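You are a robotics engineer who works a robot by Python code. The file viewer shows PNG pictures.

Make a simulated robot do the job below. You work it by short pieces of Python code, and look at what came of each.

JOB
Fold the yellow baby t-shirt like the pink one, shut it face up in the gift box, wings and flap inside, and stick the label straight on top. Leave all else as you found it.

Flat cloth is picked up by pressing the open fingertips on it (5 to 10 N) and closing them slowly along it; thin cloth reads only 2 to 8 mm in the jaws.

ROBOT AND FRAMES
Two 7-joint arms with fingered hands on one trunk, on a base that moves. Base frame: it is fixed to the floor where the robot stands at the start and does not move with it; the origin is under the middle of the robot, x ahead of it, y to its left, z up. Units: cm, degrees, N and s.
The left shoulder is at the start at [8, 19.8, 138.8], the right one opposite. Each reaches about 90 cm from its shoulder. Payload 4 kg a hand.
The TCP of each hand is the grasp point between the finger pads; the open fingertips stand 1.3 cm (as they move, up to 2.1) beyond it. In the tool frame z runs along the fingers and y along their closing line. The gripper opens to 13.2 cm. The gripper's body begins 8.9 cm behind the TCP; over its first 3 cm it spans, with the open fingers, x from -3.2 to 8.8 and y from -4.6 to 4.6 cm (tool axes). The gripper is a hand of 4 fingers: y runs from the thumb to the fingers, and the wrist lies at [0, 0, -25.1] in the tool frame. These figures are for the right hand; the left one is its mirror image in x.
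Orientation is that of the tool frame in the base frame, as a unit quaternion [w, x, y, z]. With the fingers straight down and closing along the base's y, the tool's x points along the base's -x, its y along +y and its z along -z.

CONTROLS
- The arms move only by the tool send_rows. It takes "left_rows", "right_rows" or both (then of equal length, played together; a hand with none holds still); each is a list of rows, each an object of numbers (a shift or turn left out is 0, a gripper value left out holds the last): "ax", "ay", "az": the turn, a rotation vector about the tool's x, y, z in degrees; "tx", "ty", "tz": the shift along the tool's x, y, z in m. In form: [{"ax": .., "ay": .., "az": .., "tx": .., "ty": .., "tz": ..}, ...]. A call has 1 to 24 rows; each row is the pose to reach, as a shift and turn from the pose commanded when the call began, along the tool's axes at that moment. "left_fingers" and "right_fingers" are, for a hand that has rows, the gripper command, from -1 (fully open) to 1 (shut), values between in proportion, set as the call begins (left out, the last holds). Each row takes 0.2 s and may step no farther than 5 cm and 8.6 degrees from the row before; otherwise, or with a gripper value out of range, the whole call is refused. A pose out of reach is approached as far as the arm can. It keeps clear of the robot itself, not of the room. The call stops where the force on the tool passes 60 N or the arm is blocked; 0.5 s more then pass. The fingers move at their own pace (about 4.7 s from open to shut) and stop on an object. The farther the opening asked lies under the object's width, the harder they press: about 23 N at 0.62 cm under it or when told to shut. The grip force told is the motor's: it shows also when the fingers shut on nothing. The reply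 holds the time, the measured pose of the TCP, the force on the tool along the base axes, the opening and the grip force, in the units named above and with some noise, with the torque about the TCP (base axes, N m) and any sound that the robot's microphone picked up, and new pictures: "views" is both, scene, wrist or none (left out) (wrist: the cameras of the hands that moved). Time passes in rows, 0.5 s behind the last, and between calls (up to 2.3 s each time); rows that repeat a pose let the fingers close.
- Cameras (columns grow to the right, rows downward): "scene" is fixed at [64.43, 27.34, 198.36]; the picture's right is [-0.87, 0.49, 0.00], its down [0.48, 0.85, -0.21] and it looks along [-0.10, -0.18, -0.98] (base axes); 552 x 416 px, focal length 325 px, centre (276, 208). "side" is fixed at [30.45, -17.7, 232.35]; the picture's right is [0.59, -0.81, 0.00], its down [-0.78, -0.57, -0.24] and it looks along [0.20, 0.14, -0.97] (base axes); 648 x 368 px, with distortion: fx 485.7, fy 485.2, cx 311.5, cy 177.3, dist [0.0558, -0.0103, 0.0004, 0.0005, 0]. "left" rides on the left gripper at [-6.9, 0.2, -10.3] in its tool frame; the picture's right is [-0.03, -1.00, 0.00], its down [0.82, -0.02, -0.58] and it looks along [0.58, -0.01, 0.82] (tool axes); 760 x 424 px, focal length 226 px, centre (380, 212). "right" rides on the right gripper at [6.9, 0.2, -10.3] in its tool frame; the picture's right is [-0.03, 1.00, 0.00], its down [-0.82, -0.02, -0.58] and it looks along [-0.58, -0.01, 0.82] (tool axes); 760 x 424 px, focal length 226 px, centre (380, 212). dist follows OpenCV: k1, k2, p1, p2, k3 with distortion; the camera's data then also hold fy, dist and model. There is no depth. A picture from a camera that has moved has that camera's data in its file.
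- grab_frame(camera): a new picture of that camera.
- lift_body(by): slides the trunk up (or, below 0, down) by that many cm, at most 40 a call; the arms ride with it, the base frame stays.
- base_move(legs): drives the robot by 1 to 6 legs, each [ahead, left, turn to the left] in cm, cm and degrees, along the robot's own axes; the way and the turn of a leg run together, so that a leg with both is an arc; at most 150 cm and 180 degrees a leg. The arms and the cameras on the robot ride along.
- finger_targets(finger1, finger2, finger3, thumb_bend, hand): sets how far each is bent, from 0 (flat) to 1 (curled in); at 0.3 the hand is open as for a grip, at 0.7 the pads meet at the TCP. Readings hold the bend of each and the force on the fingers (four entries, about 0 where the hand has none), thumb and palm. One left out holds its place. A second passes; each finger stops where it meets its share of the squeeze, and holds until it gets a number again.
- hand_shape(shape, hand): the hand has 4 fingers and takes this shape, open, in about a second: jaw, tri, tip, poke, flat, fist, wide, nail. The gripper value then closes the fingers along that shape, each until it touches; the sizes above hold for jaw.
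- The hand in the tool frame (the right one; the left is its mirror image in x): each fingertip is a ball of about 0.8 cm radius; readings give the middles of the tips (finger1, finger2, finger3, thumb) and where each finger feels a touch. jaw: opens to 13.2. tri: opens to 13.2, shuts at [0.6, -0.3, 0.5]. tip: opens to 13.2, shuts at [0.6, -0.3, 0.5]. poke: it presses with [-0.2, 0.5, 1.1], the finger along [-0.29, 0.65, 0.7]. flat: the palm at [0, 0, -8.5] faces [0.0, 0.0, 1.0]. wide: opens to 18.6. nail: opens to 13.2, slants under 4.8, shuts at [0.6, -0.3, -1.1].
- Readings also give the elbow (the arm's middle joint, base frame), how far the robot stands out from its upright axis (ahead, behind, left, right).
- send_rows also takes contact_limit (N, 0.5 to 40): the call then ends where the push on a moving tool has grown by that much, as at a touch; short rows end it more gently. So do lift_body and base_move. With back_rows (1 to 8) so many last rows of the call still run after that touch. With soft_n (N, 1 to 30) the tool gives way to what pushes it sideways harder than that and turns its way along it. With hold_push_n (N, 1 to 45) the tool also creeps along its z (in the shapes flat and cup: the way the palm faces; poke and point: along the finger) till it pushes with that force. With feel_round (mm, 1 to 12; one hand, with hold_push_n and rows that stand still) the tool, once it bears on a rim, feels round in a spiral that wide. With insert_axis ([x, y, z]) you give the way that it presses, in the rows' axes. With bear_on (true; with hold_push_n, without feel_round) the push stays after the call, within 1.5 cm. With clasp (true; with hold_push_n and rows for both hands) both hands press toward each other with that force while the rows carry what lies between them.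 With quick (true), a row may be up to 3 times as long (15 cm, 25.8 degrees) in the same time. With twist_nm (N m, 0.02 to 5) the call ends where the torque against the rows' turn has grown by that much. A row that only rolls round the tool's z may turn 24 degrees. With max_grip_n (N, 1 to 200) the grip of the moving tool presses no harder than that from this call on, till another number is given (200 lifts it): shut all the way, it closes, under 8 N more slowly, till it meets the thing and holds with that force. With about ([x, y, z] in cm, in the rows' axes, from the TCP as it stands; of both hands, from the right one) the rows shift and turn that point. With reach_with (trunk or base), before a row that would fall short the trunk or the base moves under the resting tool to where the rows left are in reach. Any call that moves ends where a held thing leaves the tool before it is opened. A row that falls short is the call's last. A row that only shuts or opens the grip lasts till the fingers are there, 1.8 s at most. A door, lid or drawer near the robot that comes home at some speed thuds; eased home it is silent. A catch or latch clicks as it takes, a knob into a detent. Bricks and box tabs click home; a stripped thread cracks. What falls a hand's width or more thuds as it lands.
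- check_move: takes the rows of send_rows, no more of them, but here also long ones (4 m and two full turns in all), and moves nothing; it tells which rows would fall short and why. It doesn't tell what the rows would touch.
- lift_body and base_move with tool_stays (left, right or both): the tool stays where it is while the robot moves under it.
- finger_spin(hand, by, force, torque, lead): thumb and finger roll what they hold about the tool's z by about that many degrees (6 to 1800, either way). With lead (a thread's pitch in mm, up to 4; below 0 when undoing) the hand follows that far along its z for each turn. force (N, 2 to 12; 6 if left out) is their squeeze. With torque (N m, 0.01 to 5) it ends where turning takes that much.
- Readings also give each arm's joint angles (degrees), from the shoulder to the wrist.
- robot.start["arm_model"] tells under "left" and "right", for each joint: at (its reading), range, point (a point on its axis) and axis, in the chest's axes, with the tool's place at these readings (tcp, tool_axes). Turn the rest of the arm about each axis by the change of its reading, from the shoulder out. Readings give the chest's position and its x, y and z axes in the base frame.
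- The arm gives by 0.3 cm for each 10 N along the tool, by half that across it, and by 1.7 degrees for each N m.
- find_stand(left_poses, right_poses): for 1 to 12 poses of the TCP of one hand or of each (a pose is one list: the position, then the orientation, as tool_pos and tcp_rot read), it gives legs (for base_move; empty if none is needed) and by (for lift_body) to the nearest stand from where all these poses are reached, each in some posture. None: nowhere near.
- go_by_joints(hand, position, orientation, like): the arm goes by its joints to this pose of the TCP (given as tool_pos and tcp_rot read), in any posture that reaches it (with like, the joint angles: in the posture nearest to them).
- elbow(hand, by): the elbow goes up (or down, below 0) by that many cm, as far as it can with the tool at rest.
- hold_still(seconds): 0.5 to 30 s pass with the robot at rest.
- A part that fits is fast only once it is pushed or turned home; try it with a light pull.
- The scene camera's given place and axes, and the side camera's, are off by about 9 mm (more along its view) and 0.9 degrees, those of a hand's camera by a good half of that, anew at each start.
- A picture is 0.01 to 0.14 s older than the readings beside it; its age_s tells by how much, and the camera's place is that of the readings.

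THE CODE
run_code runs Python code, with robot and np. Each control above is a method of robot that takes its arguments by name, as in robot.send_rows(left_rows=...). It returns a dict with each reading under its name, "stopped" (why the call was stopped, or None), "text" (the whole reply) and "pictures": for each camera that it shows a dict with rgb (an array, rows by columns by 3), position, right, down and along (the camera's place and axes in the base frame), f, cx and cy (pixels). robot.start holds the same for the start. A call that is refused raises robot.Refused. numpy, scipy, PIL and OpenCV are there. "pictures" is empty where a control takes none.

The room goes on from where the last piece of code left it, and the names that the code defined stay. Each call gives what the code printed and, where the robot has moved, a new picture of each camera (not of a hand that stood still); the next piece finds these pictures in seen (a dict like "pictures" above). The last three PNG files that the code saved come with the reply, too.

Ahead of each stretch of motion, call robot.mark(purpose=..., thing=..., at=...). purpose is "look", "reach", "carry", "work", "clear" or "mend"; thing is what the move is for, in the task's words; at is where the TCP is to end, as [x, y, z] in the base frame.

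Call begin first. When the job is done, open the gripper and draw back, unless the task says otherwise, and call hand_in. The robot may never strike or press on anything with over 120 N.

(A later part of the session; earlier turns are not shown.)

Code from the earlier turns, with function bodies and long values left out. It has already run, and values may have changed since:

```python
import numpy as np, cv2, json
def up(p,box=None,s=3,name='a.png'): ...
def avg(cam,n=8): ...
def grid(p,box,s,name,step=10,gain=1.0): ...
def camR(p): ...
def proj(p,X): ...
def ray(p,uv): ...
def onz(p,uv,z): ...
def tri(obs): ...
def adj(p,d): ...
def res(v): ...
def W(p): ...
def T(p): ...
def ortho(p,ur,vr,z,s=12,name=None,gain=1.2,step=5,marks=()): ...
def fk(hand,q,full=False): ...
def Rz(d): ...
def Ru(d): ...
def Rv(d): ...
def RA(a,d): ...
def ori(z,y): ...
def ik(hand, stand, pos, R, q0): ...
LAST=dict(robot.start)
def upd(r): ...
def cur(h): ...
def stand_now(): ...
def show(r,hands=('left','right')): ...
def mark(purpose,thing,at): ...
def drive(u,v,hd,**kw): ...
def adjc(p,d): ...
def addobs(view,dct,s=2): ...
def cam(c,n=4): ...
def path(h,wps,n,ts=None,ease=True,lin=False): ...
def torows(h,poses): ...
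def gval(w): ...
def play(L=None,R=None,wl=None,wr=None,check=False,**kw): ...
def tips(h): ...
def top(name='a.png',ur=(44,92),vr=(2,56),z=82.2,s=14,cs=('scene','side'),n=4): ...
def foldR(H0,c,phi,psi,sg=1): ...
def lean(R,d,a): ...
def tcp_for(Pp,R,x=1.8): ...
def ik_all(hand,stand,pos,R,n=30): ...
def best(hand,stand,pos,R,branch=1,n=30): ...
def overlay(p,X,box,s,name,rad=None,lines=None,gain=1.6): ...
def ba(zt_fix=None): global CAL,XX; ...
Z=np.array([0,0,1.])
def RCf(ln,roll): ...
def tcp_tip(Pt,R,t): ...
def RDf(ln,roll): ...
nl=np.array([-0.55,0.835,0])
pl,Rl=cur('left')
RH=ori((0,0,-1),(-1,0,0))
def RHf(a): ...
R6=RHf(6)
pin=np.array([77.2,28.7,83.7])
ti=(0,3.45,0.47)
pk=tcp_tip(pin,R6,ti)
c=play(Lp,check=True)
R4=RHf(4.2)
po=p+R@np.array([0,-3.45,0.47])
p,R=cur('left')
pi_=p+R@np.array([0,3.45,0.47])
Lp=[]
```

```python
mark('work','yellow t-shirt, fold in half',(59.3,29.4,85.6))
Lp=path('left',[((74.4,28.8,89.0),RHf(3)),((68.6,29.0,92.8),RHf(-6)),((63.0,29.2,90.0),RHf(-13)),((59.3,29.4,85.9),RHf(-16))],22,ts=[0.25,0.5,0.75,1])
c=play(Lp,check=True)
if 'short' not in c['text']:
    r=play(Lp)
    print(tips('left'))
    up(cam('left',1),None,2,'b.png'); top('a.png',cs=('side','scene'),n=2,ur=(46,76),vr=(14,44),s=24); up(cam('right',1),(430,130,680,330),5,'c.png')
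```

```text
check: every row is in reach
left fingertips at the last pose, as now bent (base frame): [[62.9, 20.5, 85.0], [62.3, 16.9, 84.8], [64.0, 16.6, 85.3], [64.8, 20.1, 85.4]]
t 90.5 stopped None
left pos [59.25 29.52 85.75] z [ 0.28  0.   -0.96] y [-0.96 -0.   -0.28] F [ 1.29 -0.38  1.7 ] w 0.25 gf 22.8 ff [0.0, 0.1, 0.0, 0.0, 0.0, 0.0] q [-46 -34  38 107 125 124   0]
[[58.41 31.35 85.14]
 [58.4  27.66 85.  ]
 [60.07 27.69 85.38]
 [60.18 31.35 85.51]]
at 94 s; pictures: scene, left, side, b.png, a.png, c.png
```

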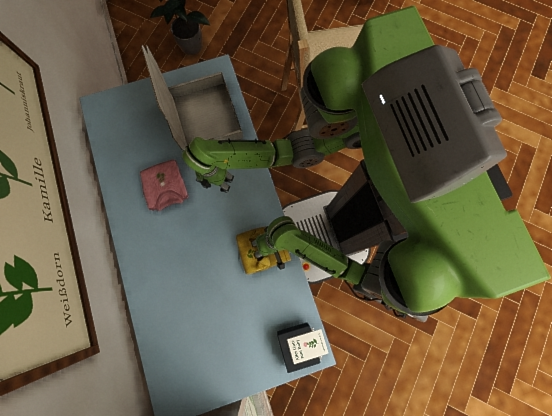

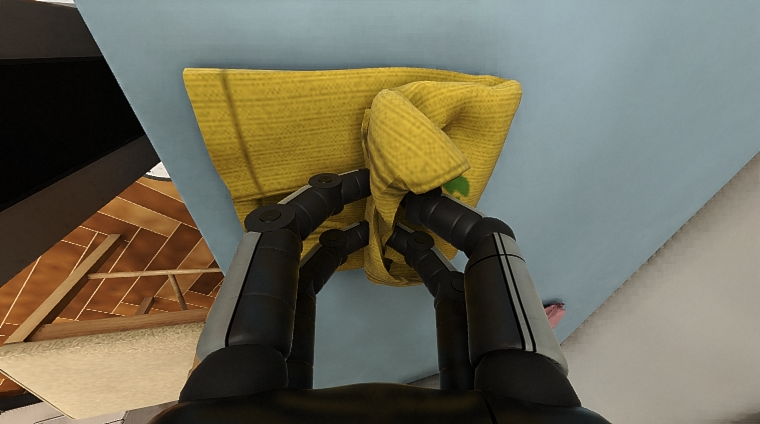

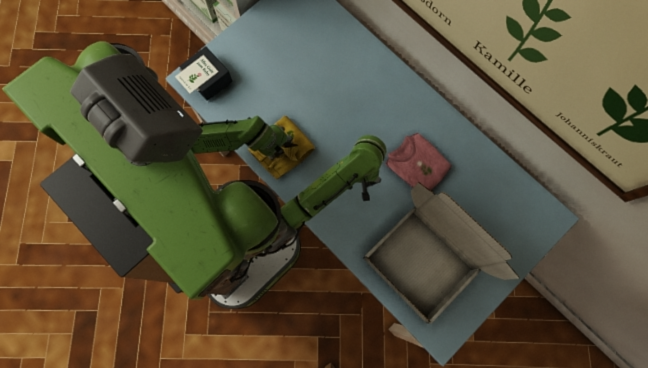

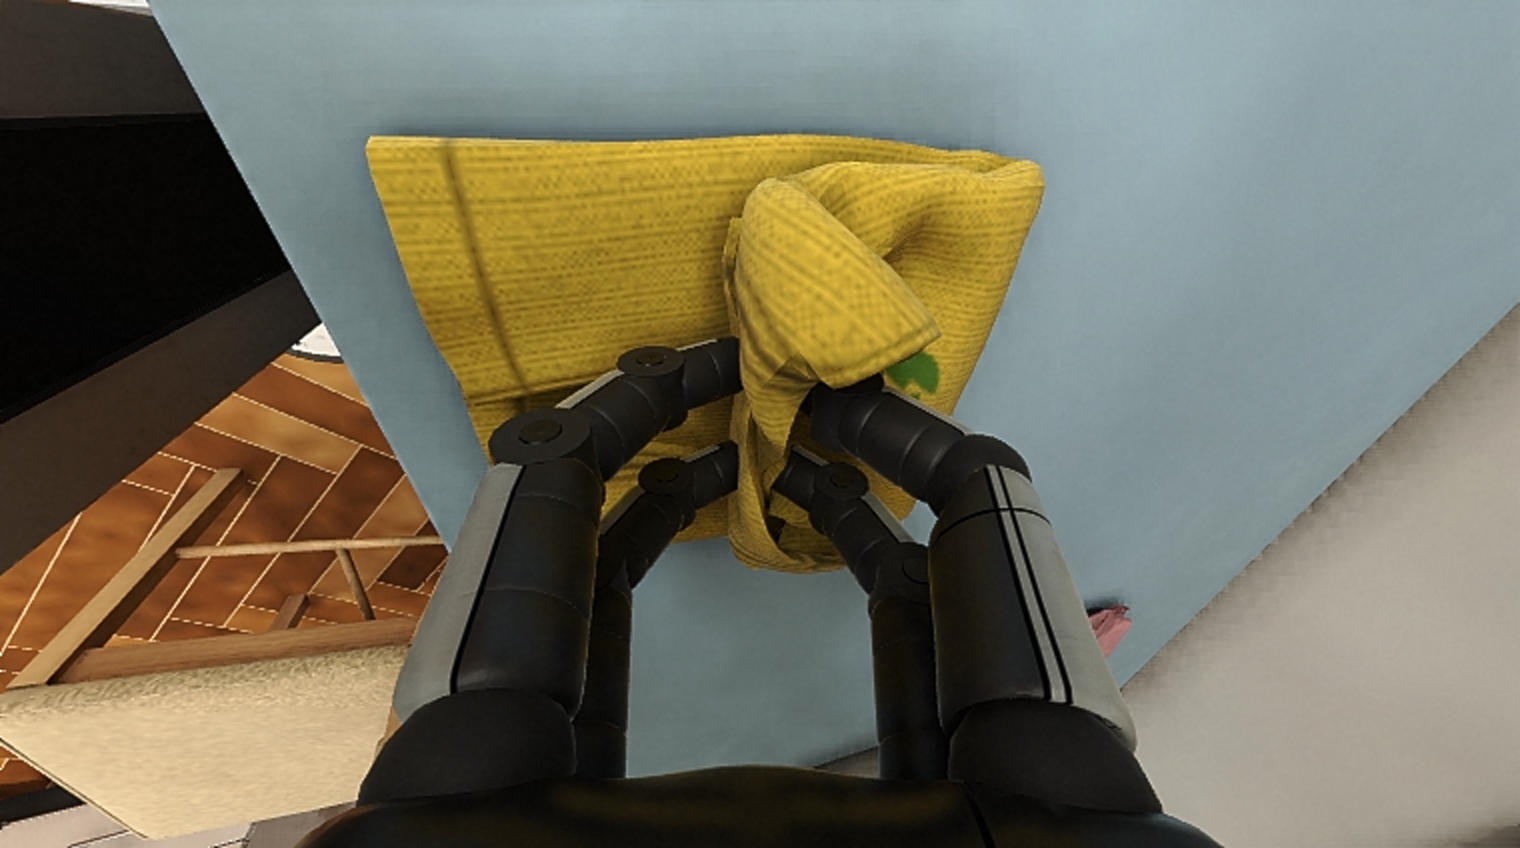

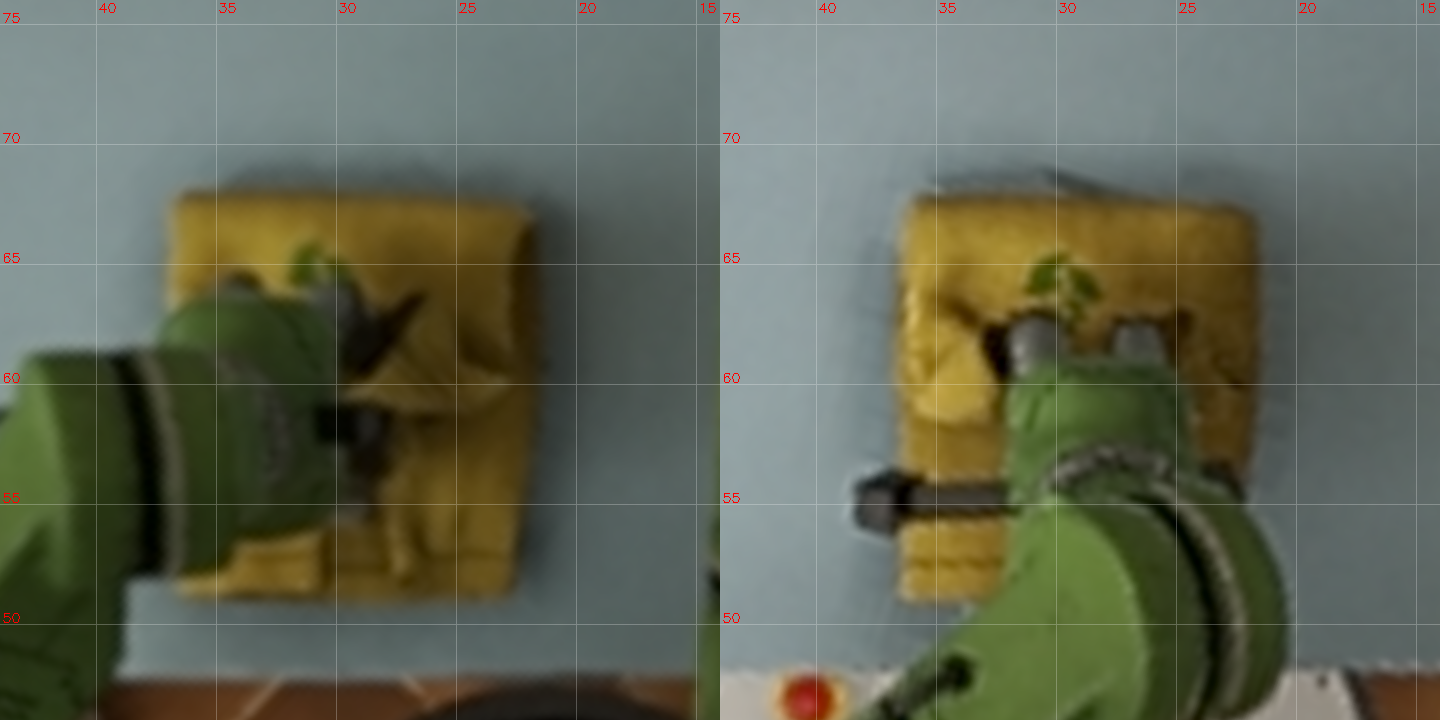

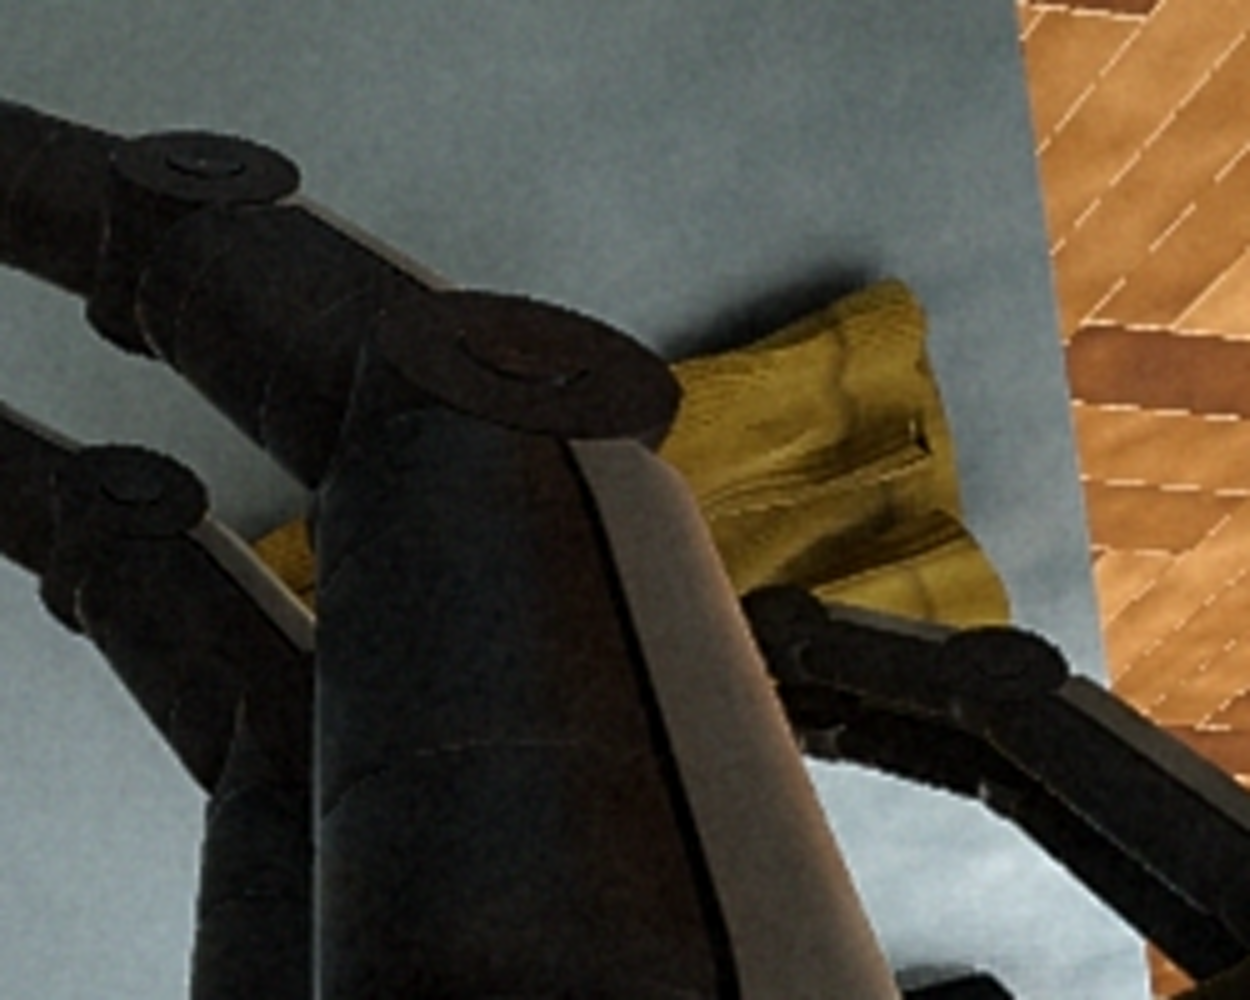

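```python
R2=RHf(-3); tH=(0,-2.45,0.47)
mark('clear','yellow t-shirt, collar end',tcp_tip((60.1,29.5,85.2),R2,tH))
Lp=path('left',[(tcp_tip((60.1,29.5,85.2),R2,tH),R2)],7,ease=False)
c=play(Lp,check=True)
if 'short' not in c['text']:
    r=play(Lp,wl=3.3)
    print(tips('left'))
    up(cam('left',1),(150,0,600,350),3.3,'b.png'); top('a.png',cs=('side','scene'),n=2,ur=(46,76),vr=(14,44),s=24)
```

```text
check: every row is in reach
left fingertips at the last pose, as now bent (base frame): [[61.3, 20.7, 85.0], [60.7, 17.2, 85.0], [62.3, 16.9, 84.9], [63.1, 20.4, 85.0]]
t 96.3 stopped None
left pos [57.65 29.48 85.5 ] z [ 0.05 -0.   -1.  ] y [-1.    0.01 -0.05] F [ 0.83 -0.66  3.5 ] w 1.88 gf 2.1 ff [0.0, 0.1, 0.1, 0.0, 0.1, 0.0] q [-40 -32  46  98 124 140 -15]
[[56.59 31.24 85.15]
 [56.55 27.69 85.19]
 [58.85 27.67 85.19]
 [59.06 31.22 85.22]]
at 97 s; pictures: scene, left, side, b.png, a.png
```

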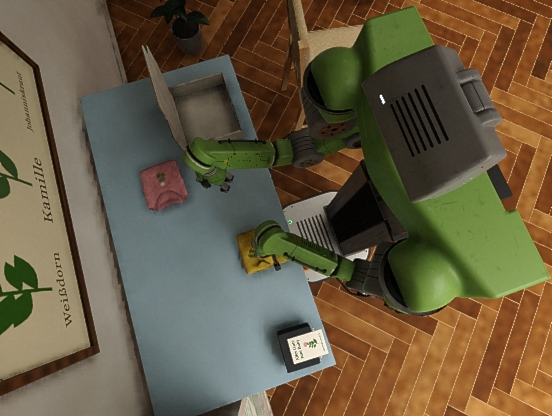

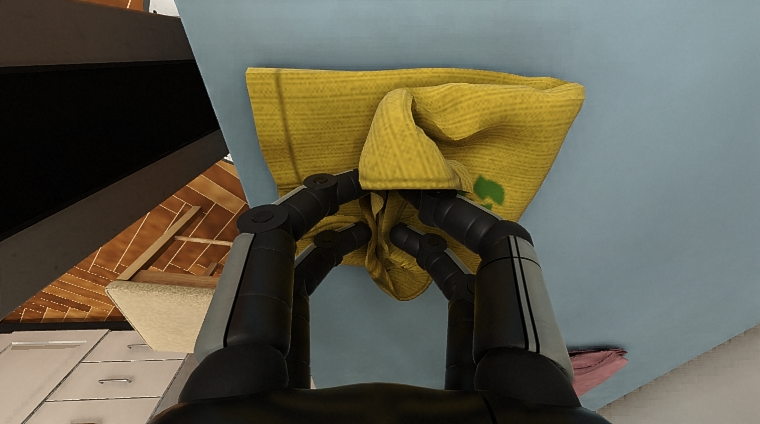

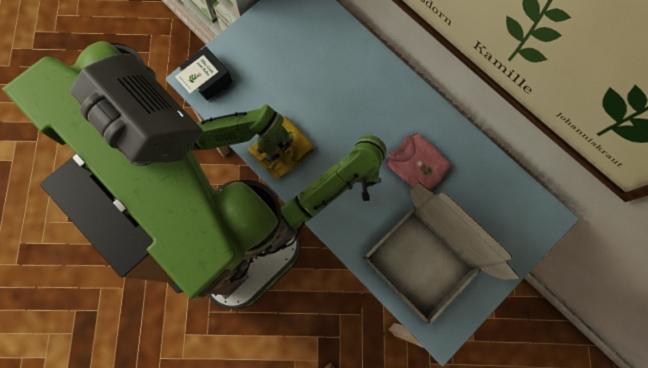

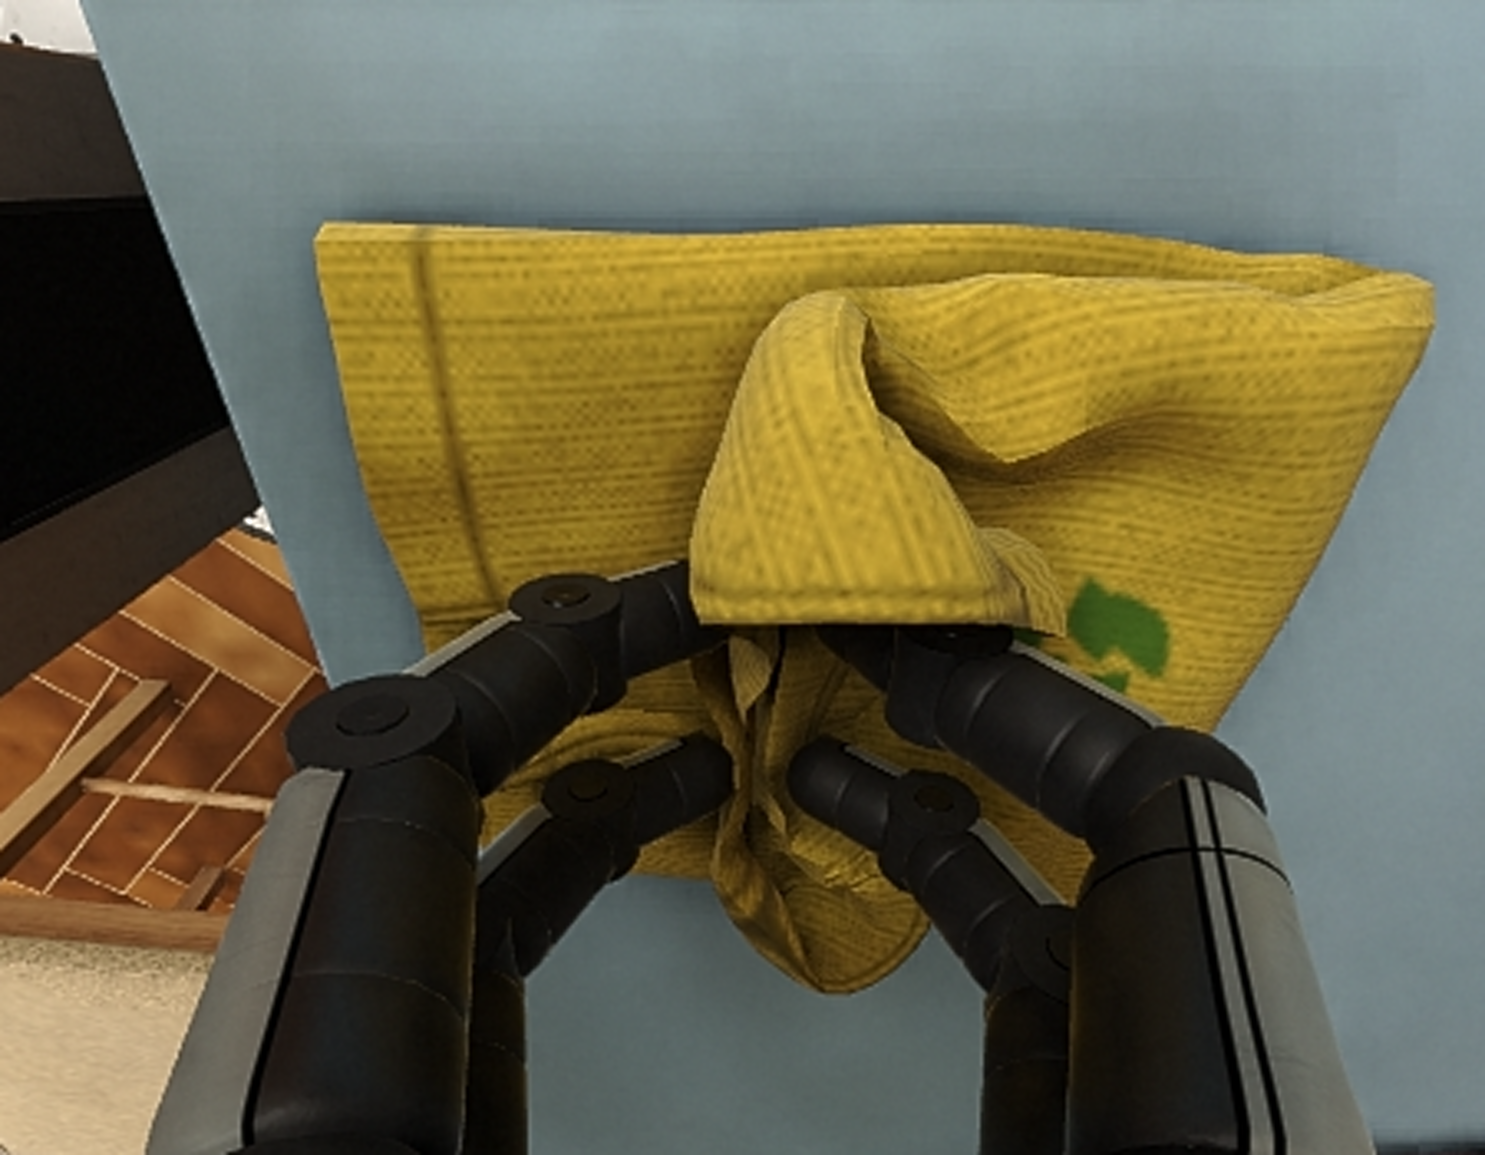

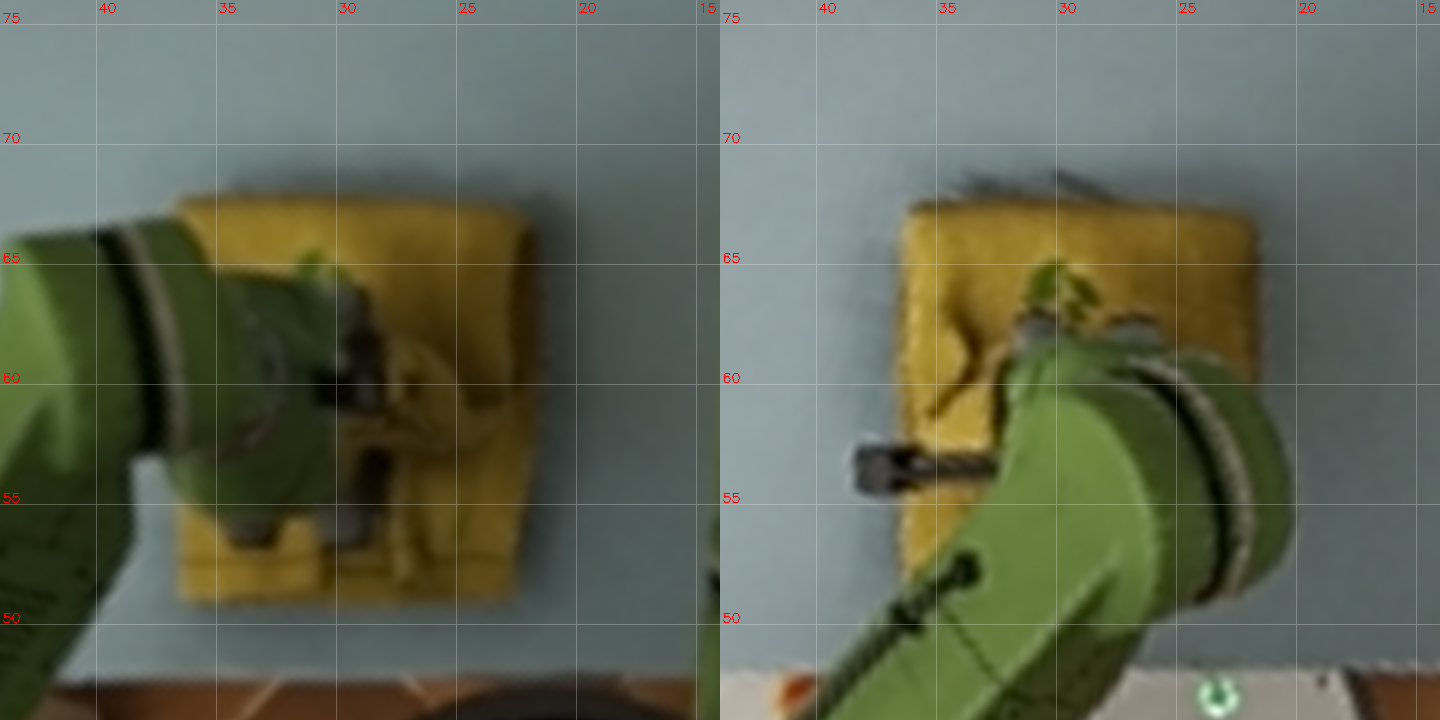

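```python
p,R=cur('left'); R3_=RHf(4)
mark('work','yellow t-shirt, smooth the collar',(50.5,29.5,85.6))
Lp=[]; n=13
for i in range(1,n+1):
    t=0.2*i; w=min(6.4,2.6+2.8*(t+0.15)); f=i/n
    R_=RHf(-3+7*min(1,2*f))
    Lp.append((tcp_tip((59.6-4.6*f,29.5,85.2-0.35*min(1,2*f)),R_,(0,-(w/2+0.8),0.47)),R_))
c=play(Lp,check=True)
if 'short' not in c['text']:
    r=play(Lp,wl=6.4)
    print(tips('left'))
    up(cam('left',1),(150,0,700,380),2.7,'b.png'); top('a.png',cs=('side','scene'),n=2,ur=(46,76),vr=(14,44),s=24)
```

```text
check: every row is in reach
left fingertips at the last pose, as now bent (base frame): [[54.5, 22.0, 85.3], [53.8, 18.4, 85.3], [56.5, 18.0, 85.1], [57.2, 21.5, 85.1]]
t 99.7 stopped None
left pos [51.07 29.49 85.61] z [-0.07 -0.   -1.  ] y [-1.   -0.01  0.07] F [ 0.33 -0.14  2.5 ] w 6.33 gf 0.0 ff [0.0, 0.1, 0.0, 0.0, 0.0, 0.1] q [-45 -39  49 101 122 149 -14]
[[46.95 31.23 85.4 ]
 [47.06 27.62 85.43]
 [55.02 27.71 84.81]
 [54.96 31.29 84.74]]
at 100 s; pictures: scene, left, side, b.png, a.png
```

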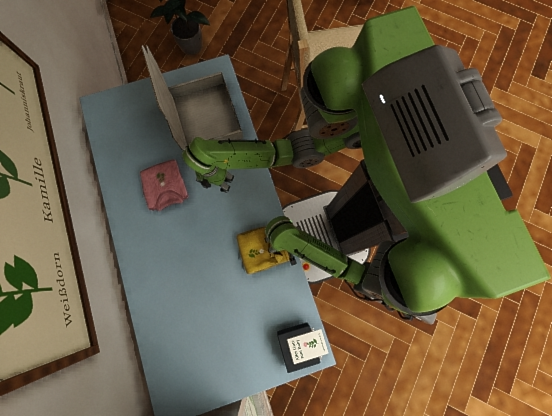

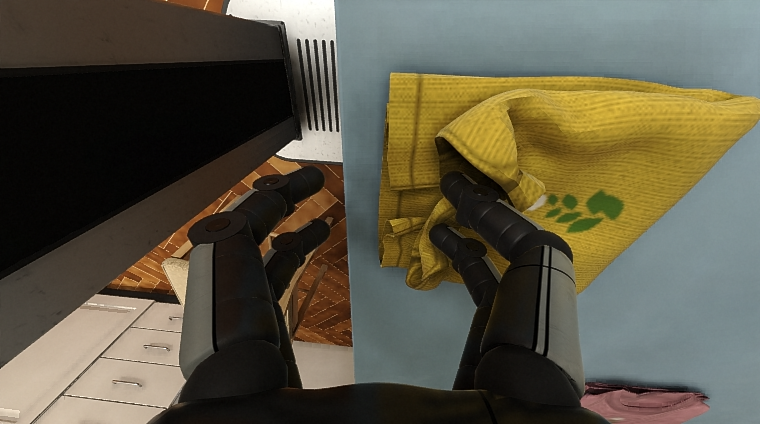

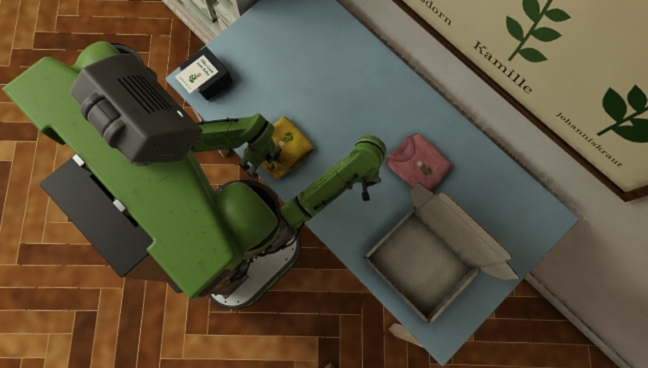

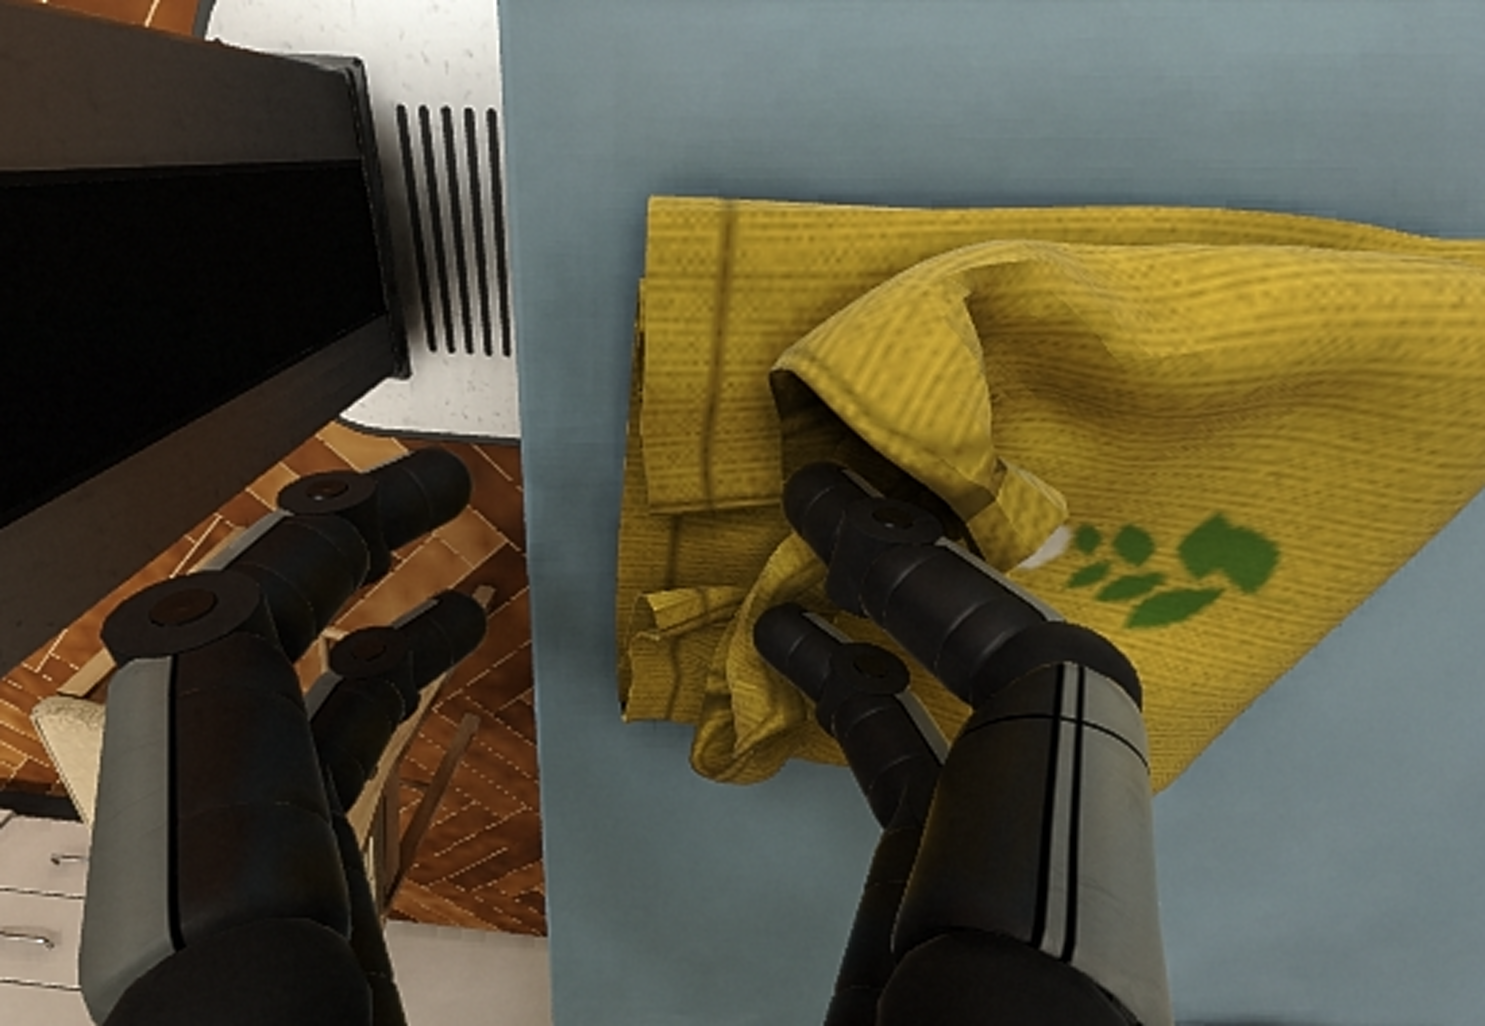

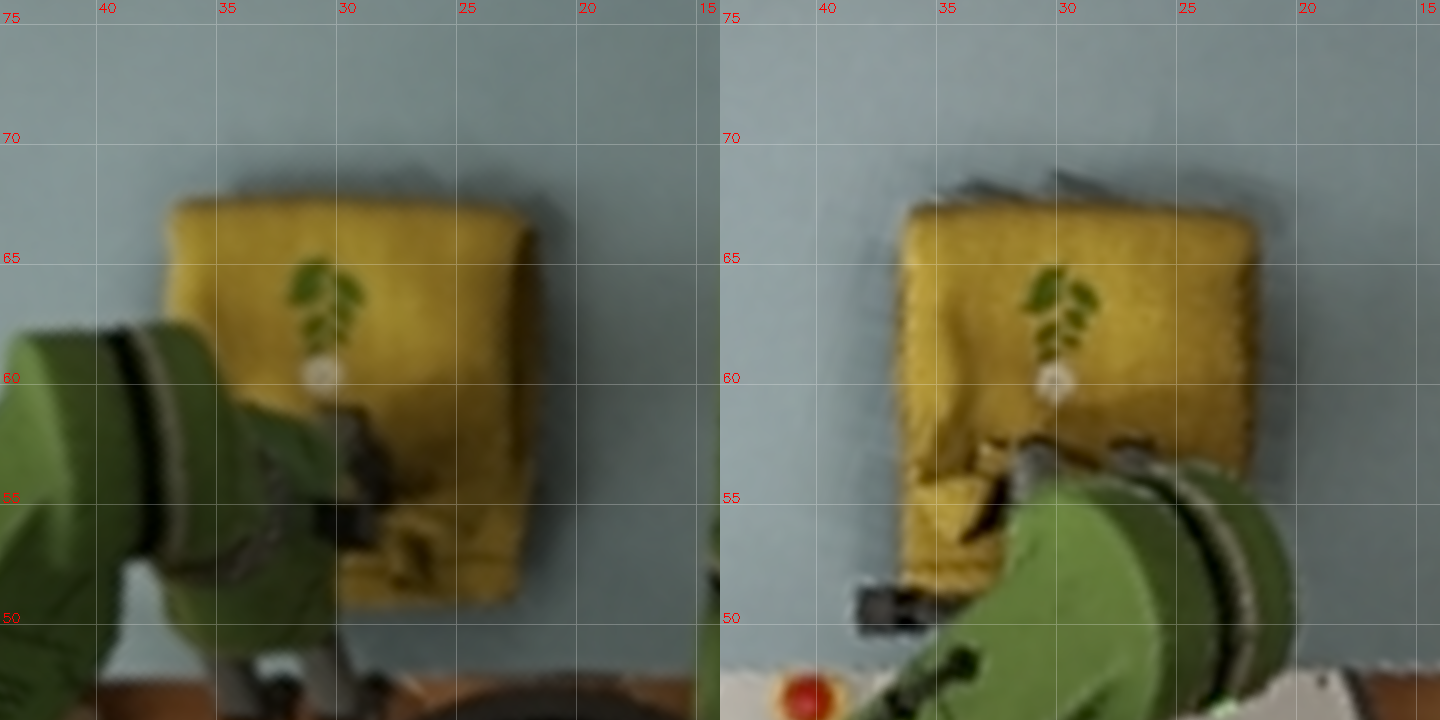

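```python
p,R=cur('left')
Lp=path('left',[(p+np.array([-1.6,0,0.1]),R),(p+np.array([-2.8,0,1.6]),R),(p+np.array([-2.2,0,5.0]),RHf(0))],12,ts=[0.3,0.62,1])
c=play(Lp,check=True)
if 'short' not in c['text']:
    r=play(Lp)
    print(tips('left'))
    up(cam('left',1),(300,0,760,380),3,'b.png'); top('a.png',cs=('side','scene'),n=2,ur=(46,76),vr=(14,44),s=24)
```

```text
check: every row is in reach
left fingertips at the last pose, as now bent (base frame): [[49.7, 22.9, 90.1], [49.0, 19.3, 90.1], [56.9, 17.9, 90.1], [57.6, 21.4, 90.0]]
t 102.3 stopped None
left pos [48.82 29.52 90.62] z [-0.  0. -1.] y [-1.  0.  0.] F [ 0.59 -1.01  1.2 ] w 6.33 gf 0.1 ff [0.1, 0.0, 0.1, 0.0, 0.0, 0.1] q [-52 -50  60 105 114 155 -14]
[[44.74 31.3  90.14]
 [44.82 27.69 90.16]
 [52.81 27.71 90.08]
 [52.78 31.29 90.02]]
at 102 s; pictures: scene, left, side, b.png, a.png
```

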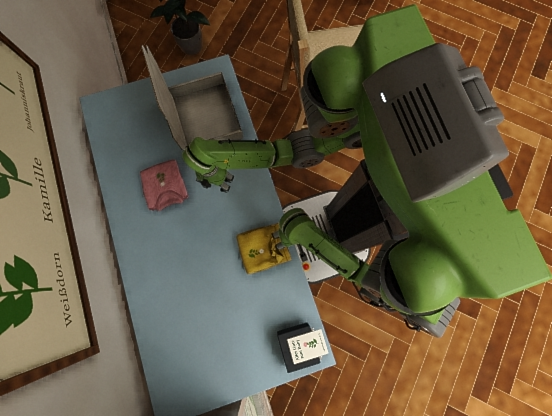

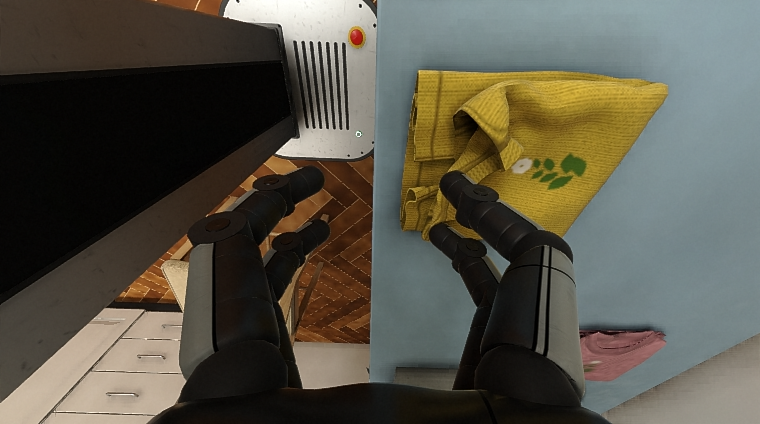

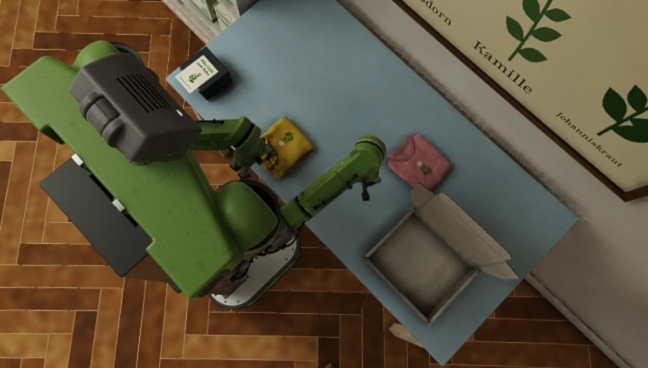

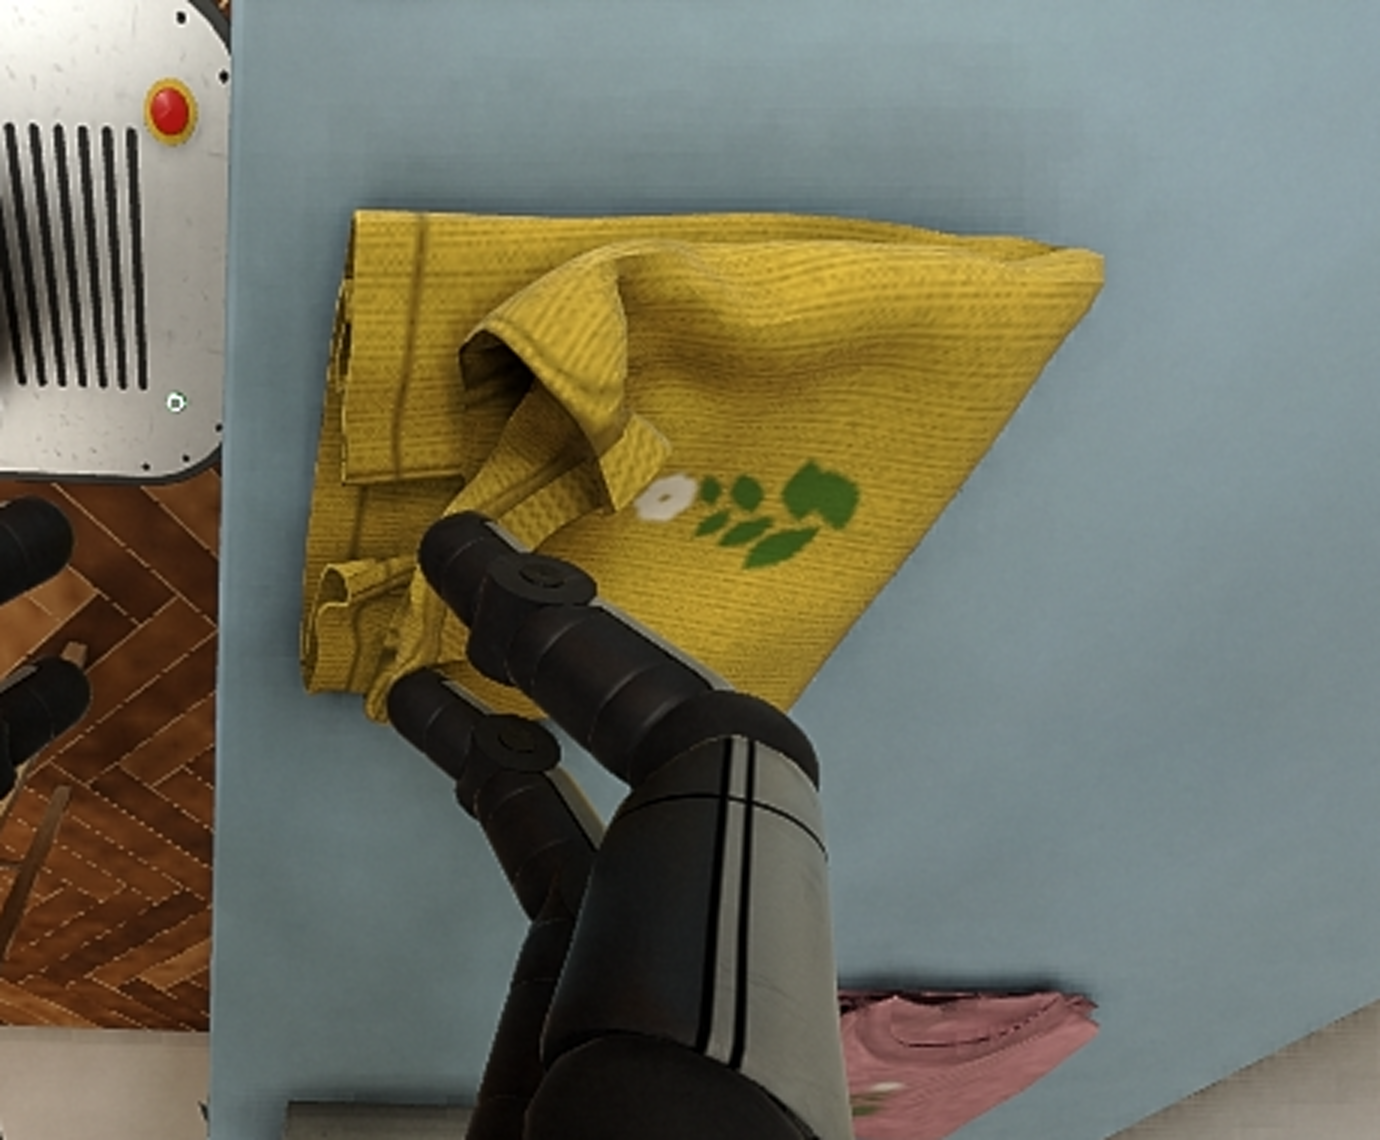

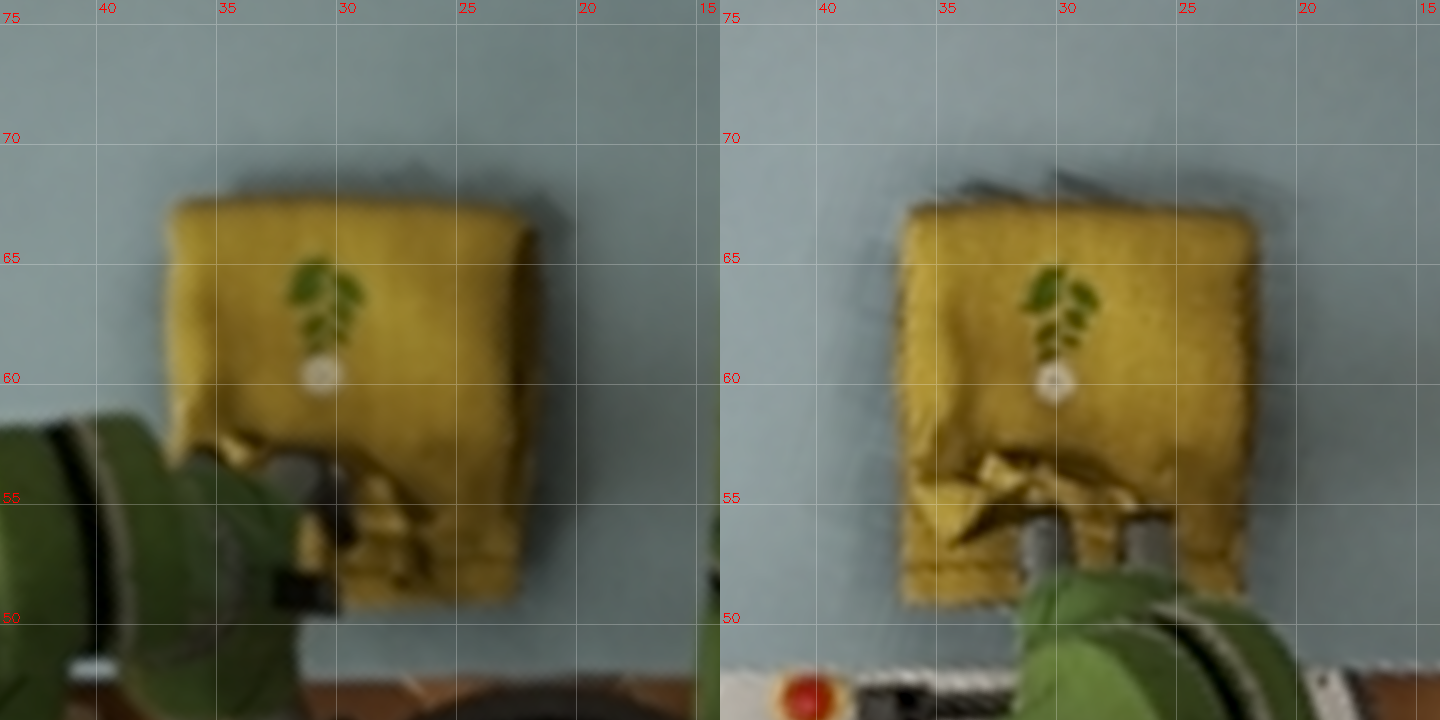

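```python
R8=RHf(8); tH=(0,-3.97,0.5)
def tr_(u,z,R=R8,v=29.6): return (tcp_tip((u,v,z),R,tH),R)
mark('mend','yellow t-shirt, curled collar',tr_(52,84.5)[0])
Lp=path('left',[tr_(57.5,89.2,RHf(4)),tr_(60.3,86.6),tr_(59.5,84.7)],10,ts=[0.4,0.75,1])
Lp+=[tr_(59.5-0.62*i,84.6 if i<3 else 84.5) for i in range(1,13)]
c=play(Lp,check=True)
if 'short' not in c['text']:
    r=play(Lp)
    print(tips('left'))
    up(cam('left',1),(300,0,760,380),3,'b.png'); top('a.png',cs=('side','scene'),n=2,ur=(46,76),vr=(14,44),s=24)
```

```text
check: every row is in reach
left fingertips at the last pose, as now bent (base frame): [[49.1, 23.0, 85.6], [48.4, 19.5, 85.6], [56.2, 18.1, 84.5], [56.8, 21.6, 84.4]]
t 107.1 stopped None
left pos [48.18 29.53 85.53] z [-0.14 -0.   -0.99] y [-0.99  0.01  0.14] F [-0.76  0.27  0.9 ] w 6.33 gf 0.0 ff [0.1, 0.1, 0.0, 0.1, 0.0, 0.0] q [-47 -43  51 100 125 149 -12]
[[44.08 31.32 85.58]
 [44.15 27.71 85.62]
 [52.05 27.69 84.48]
 [52.03 31.27 84.39]]
at 107 s; pictures: scene, left, side, b.png, a.png
```

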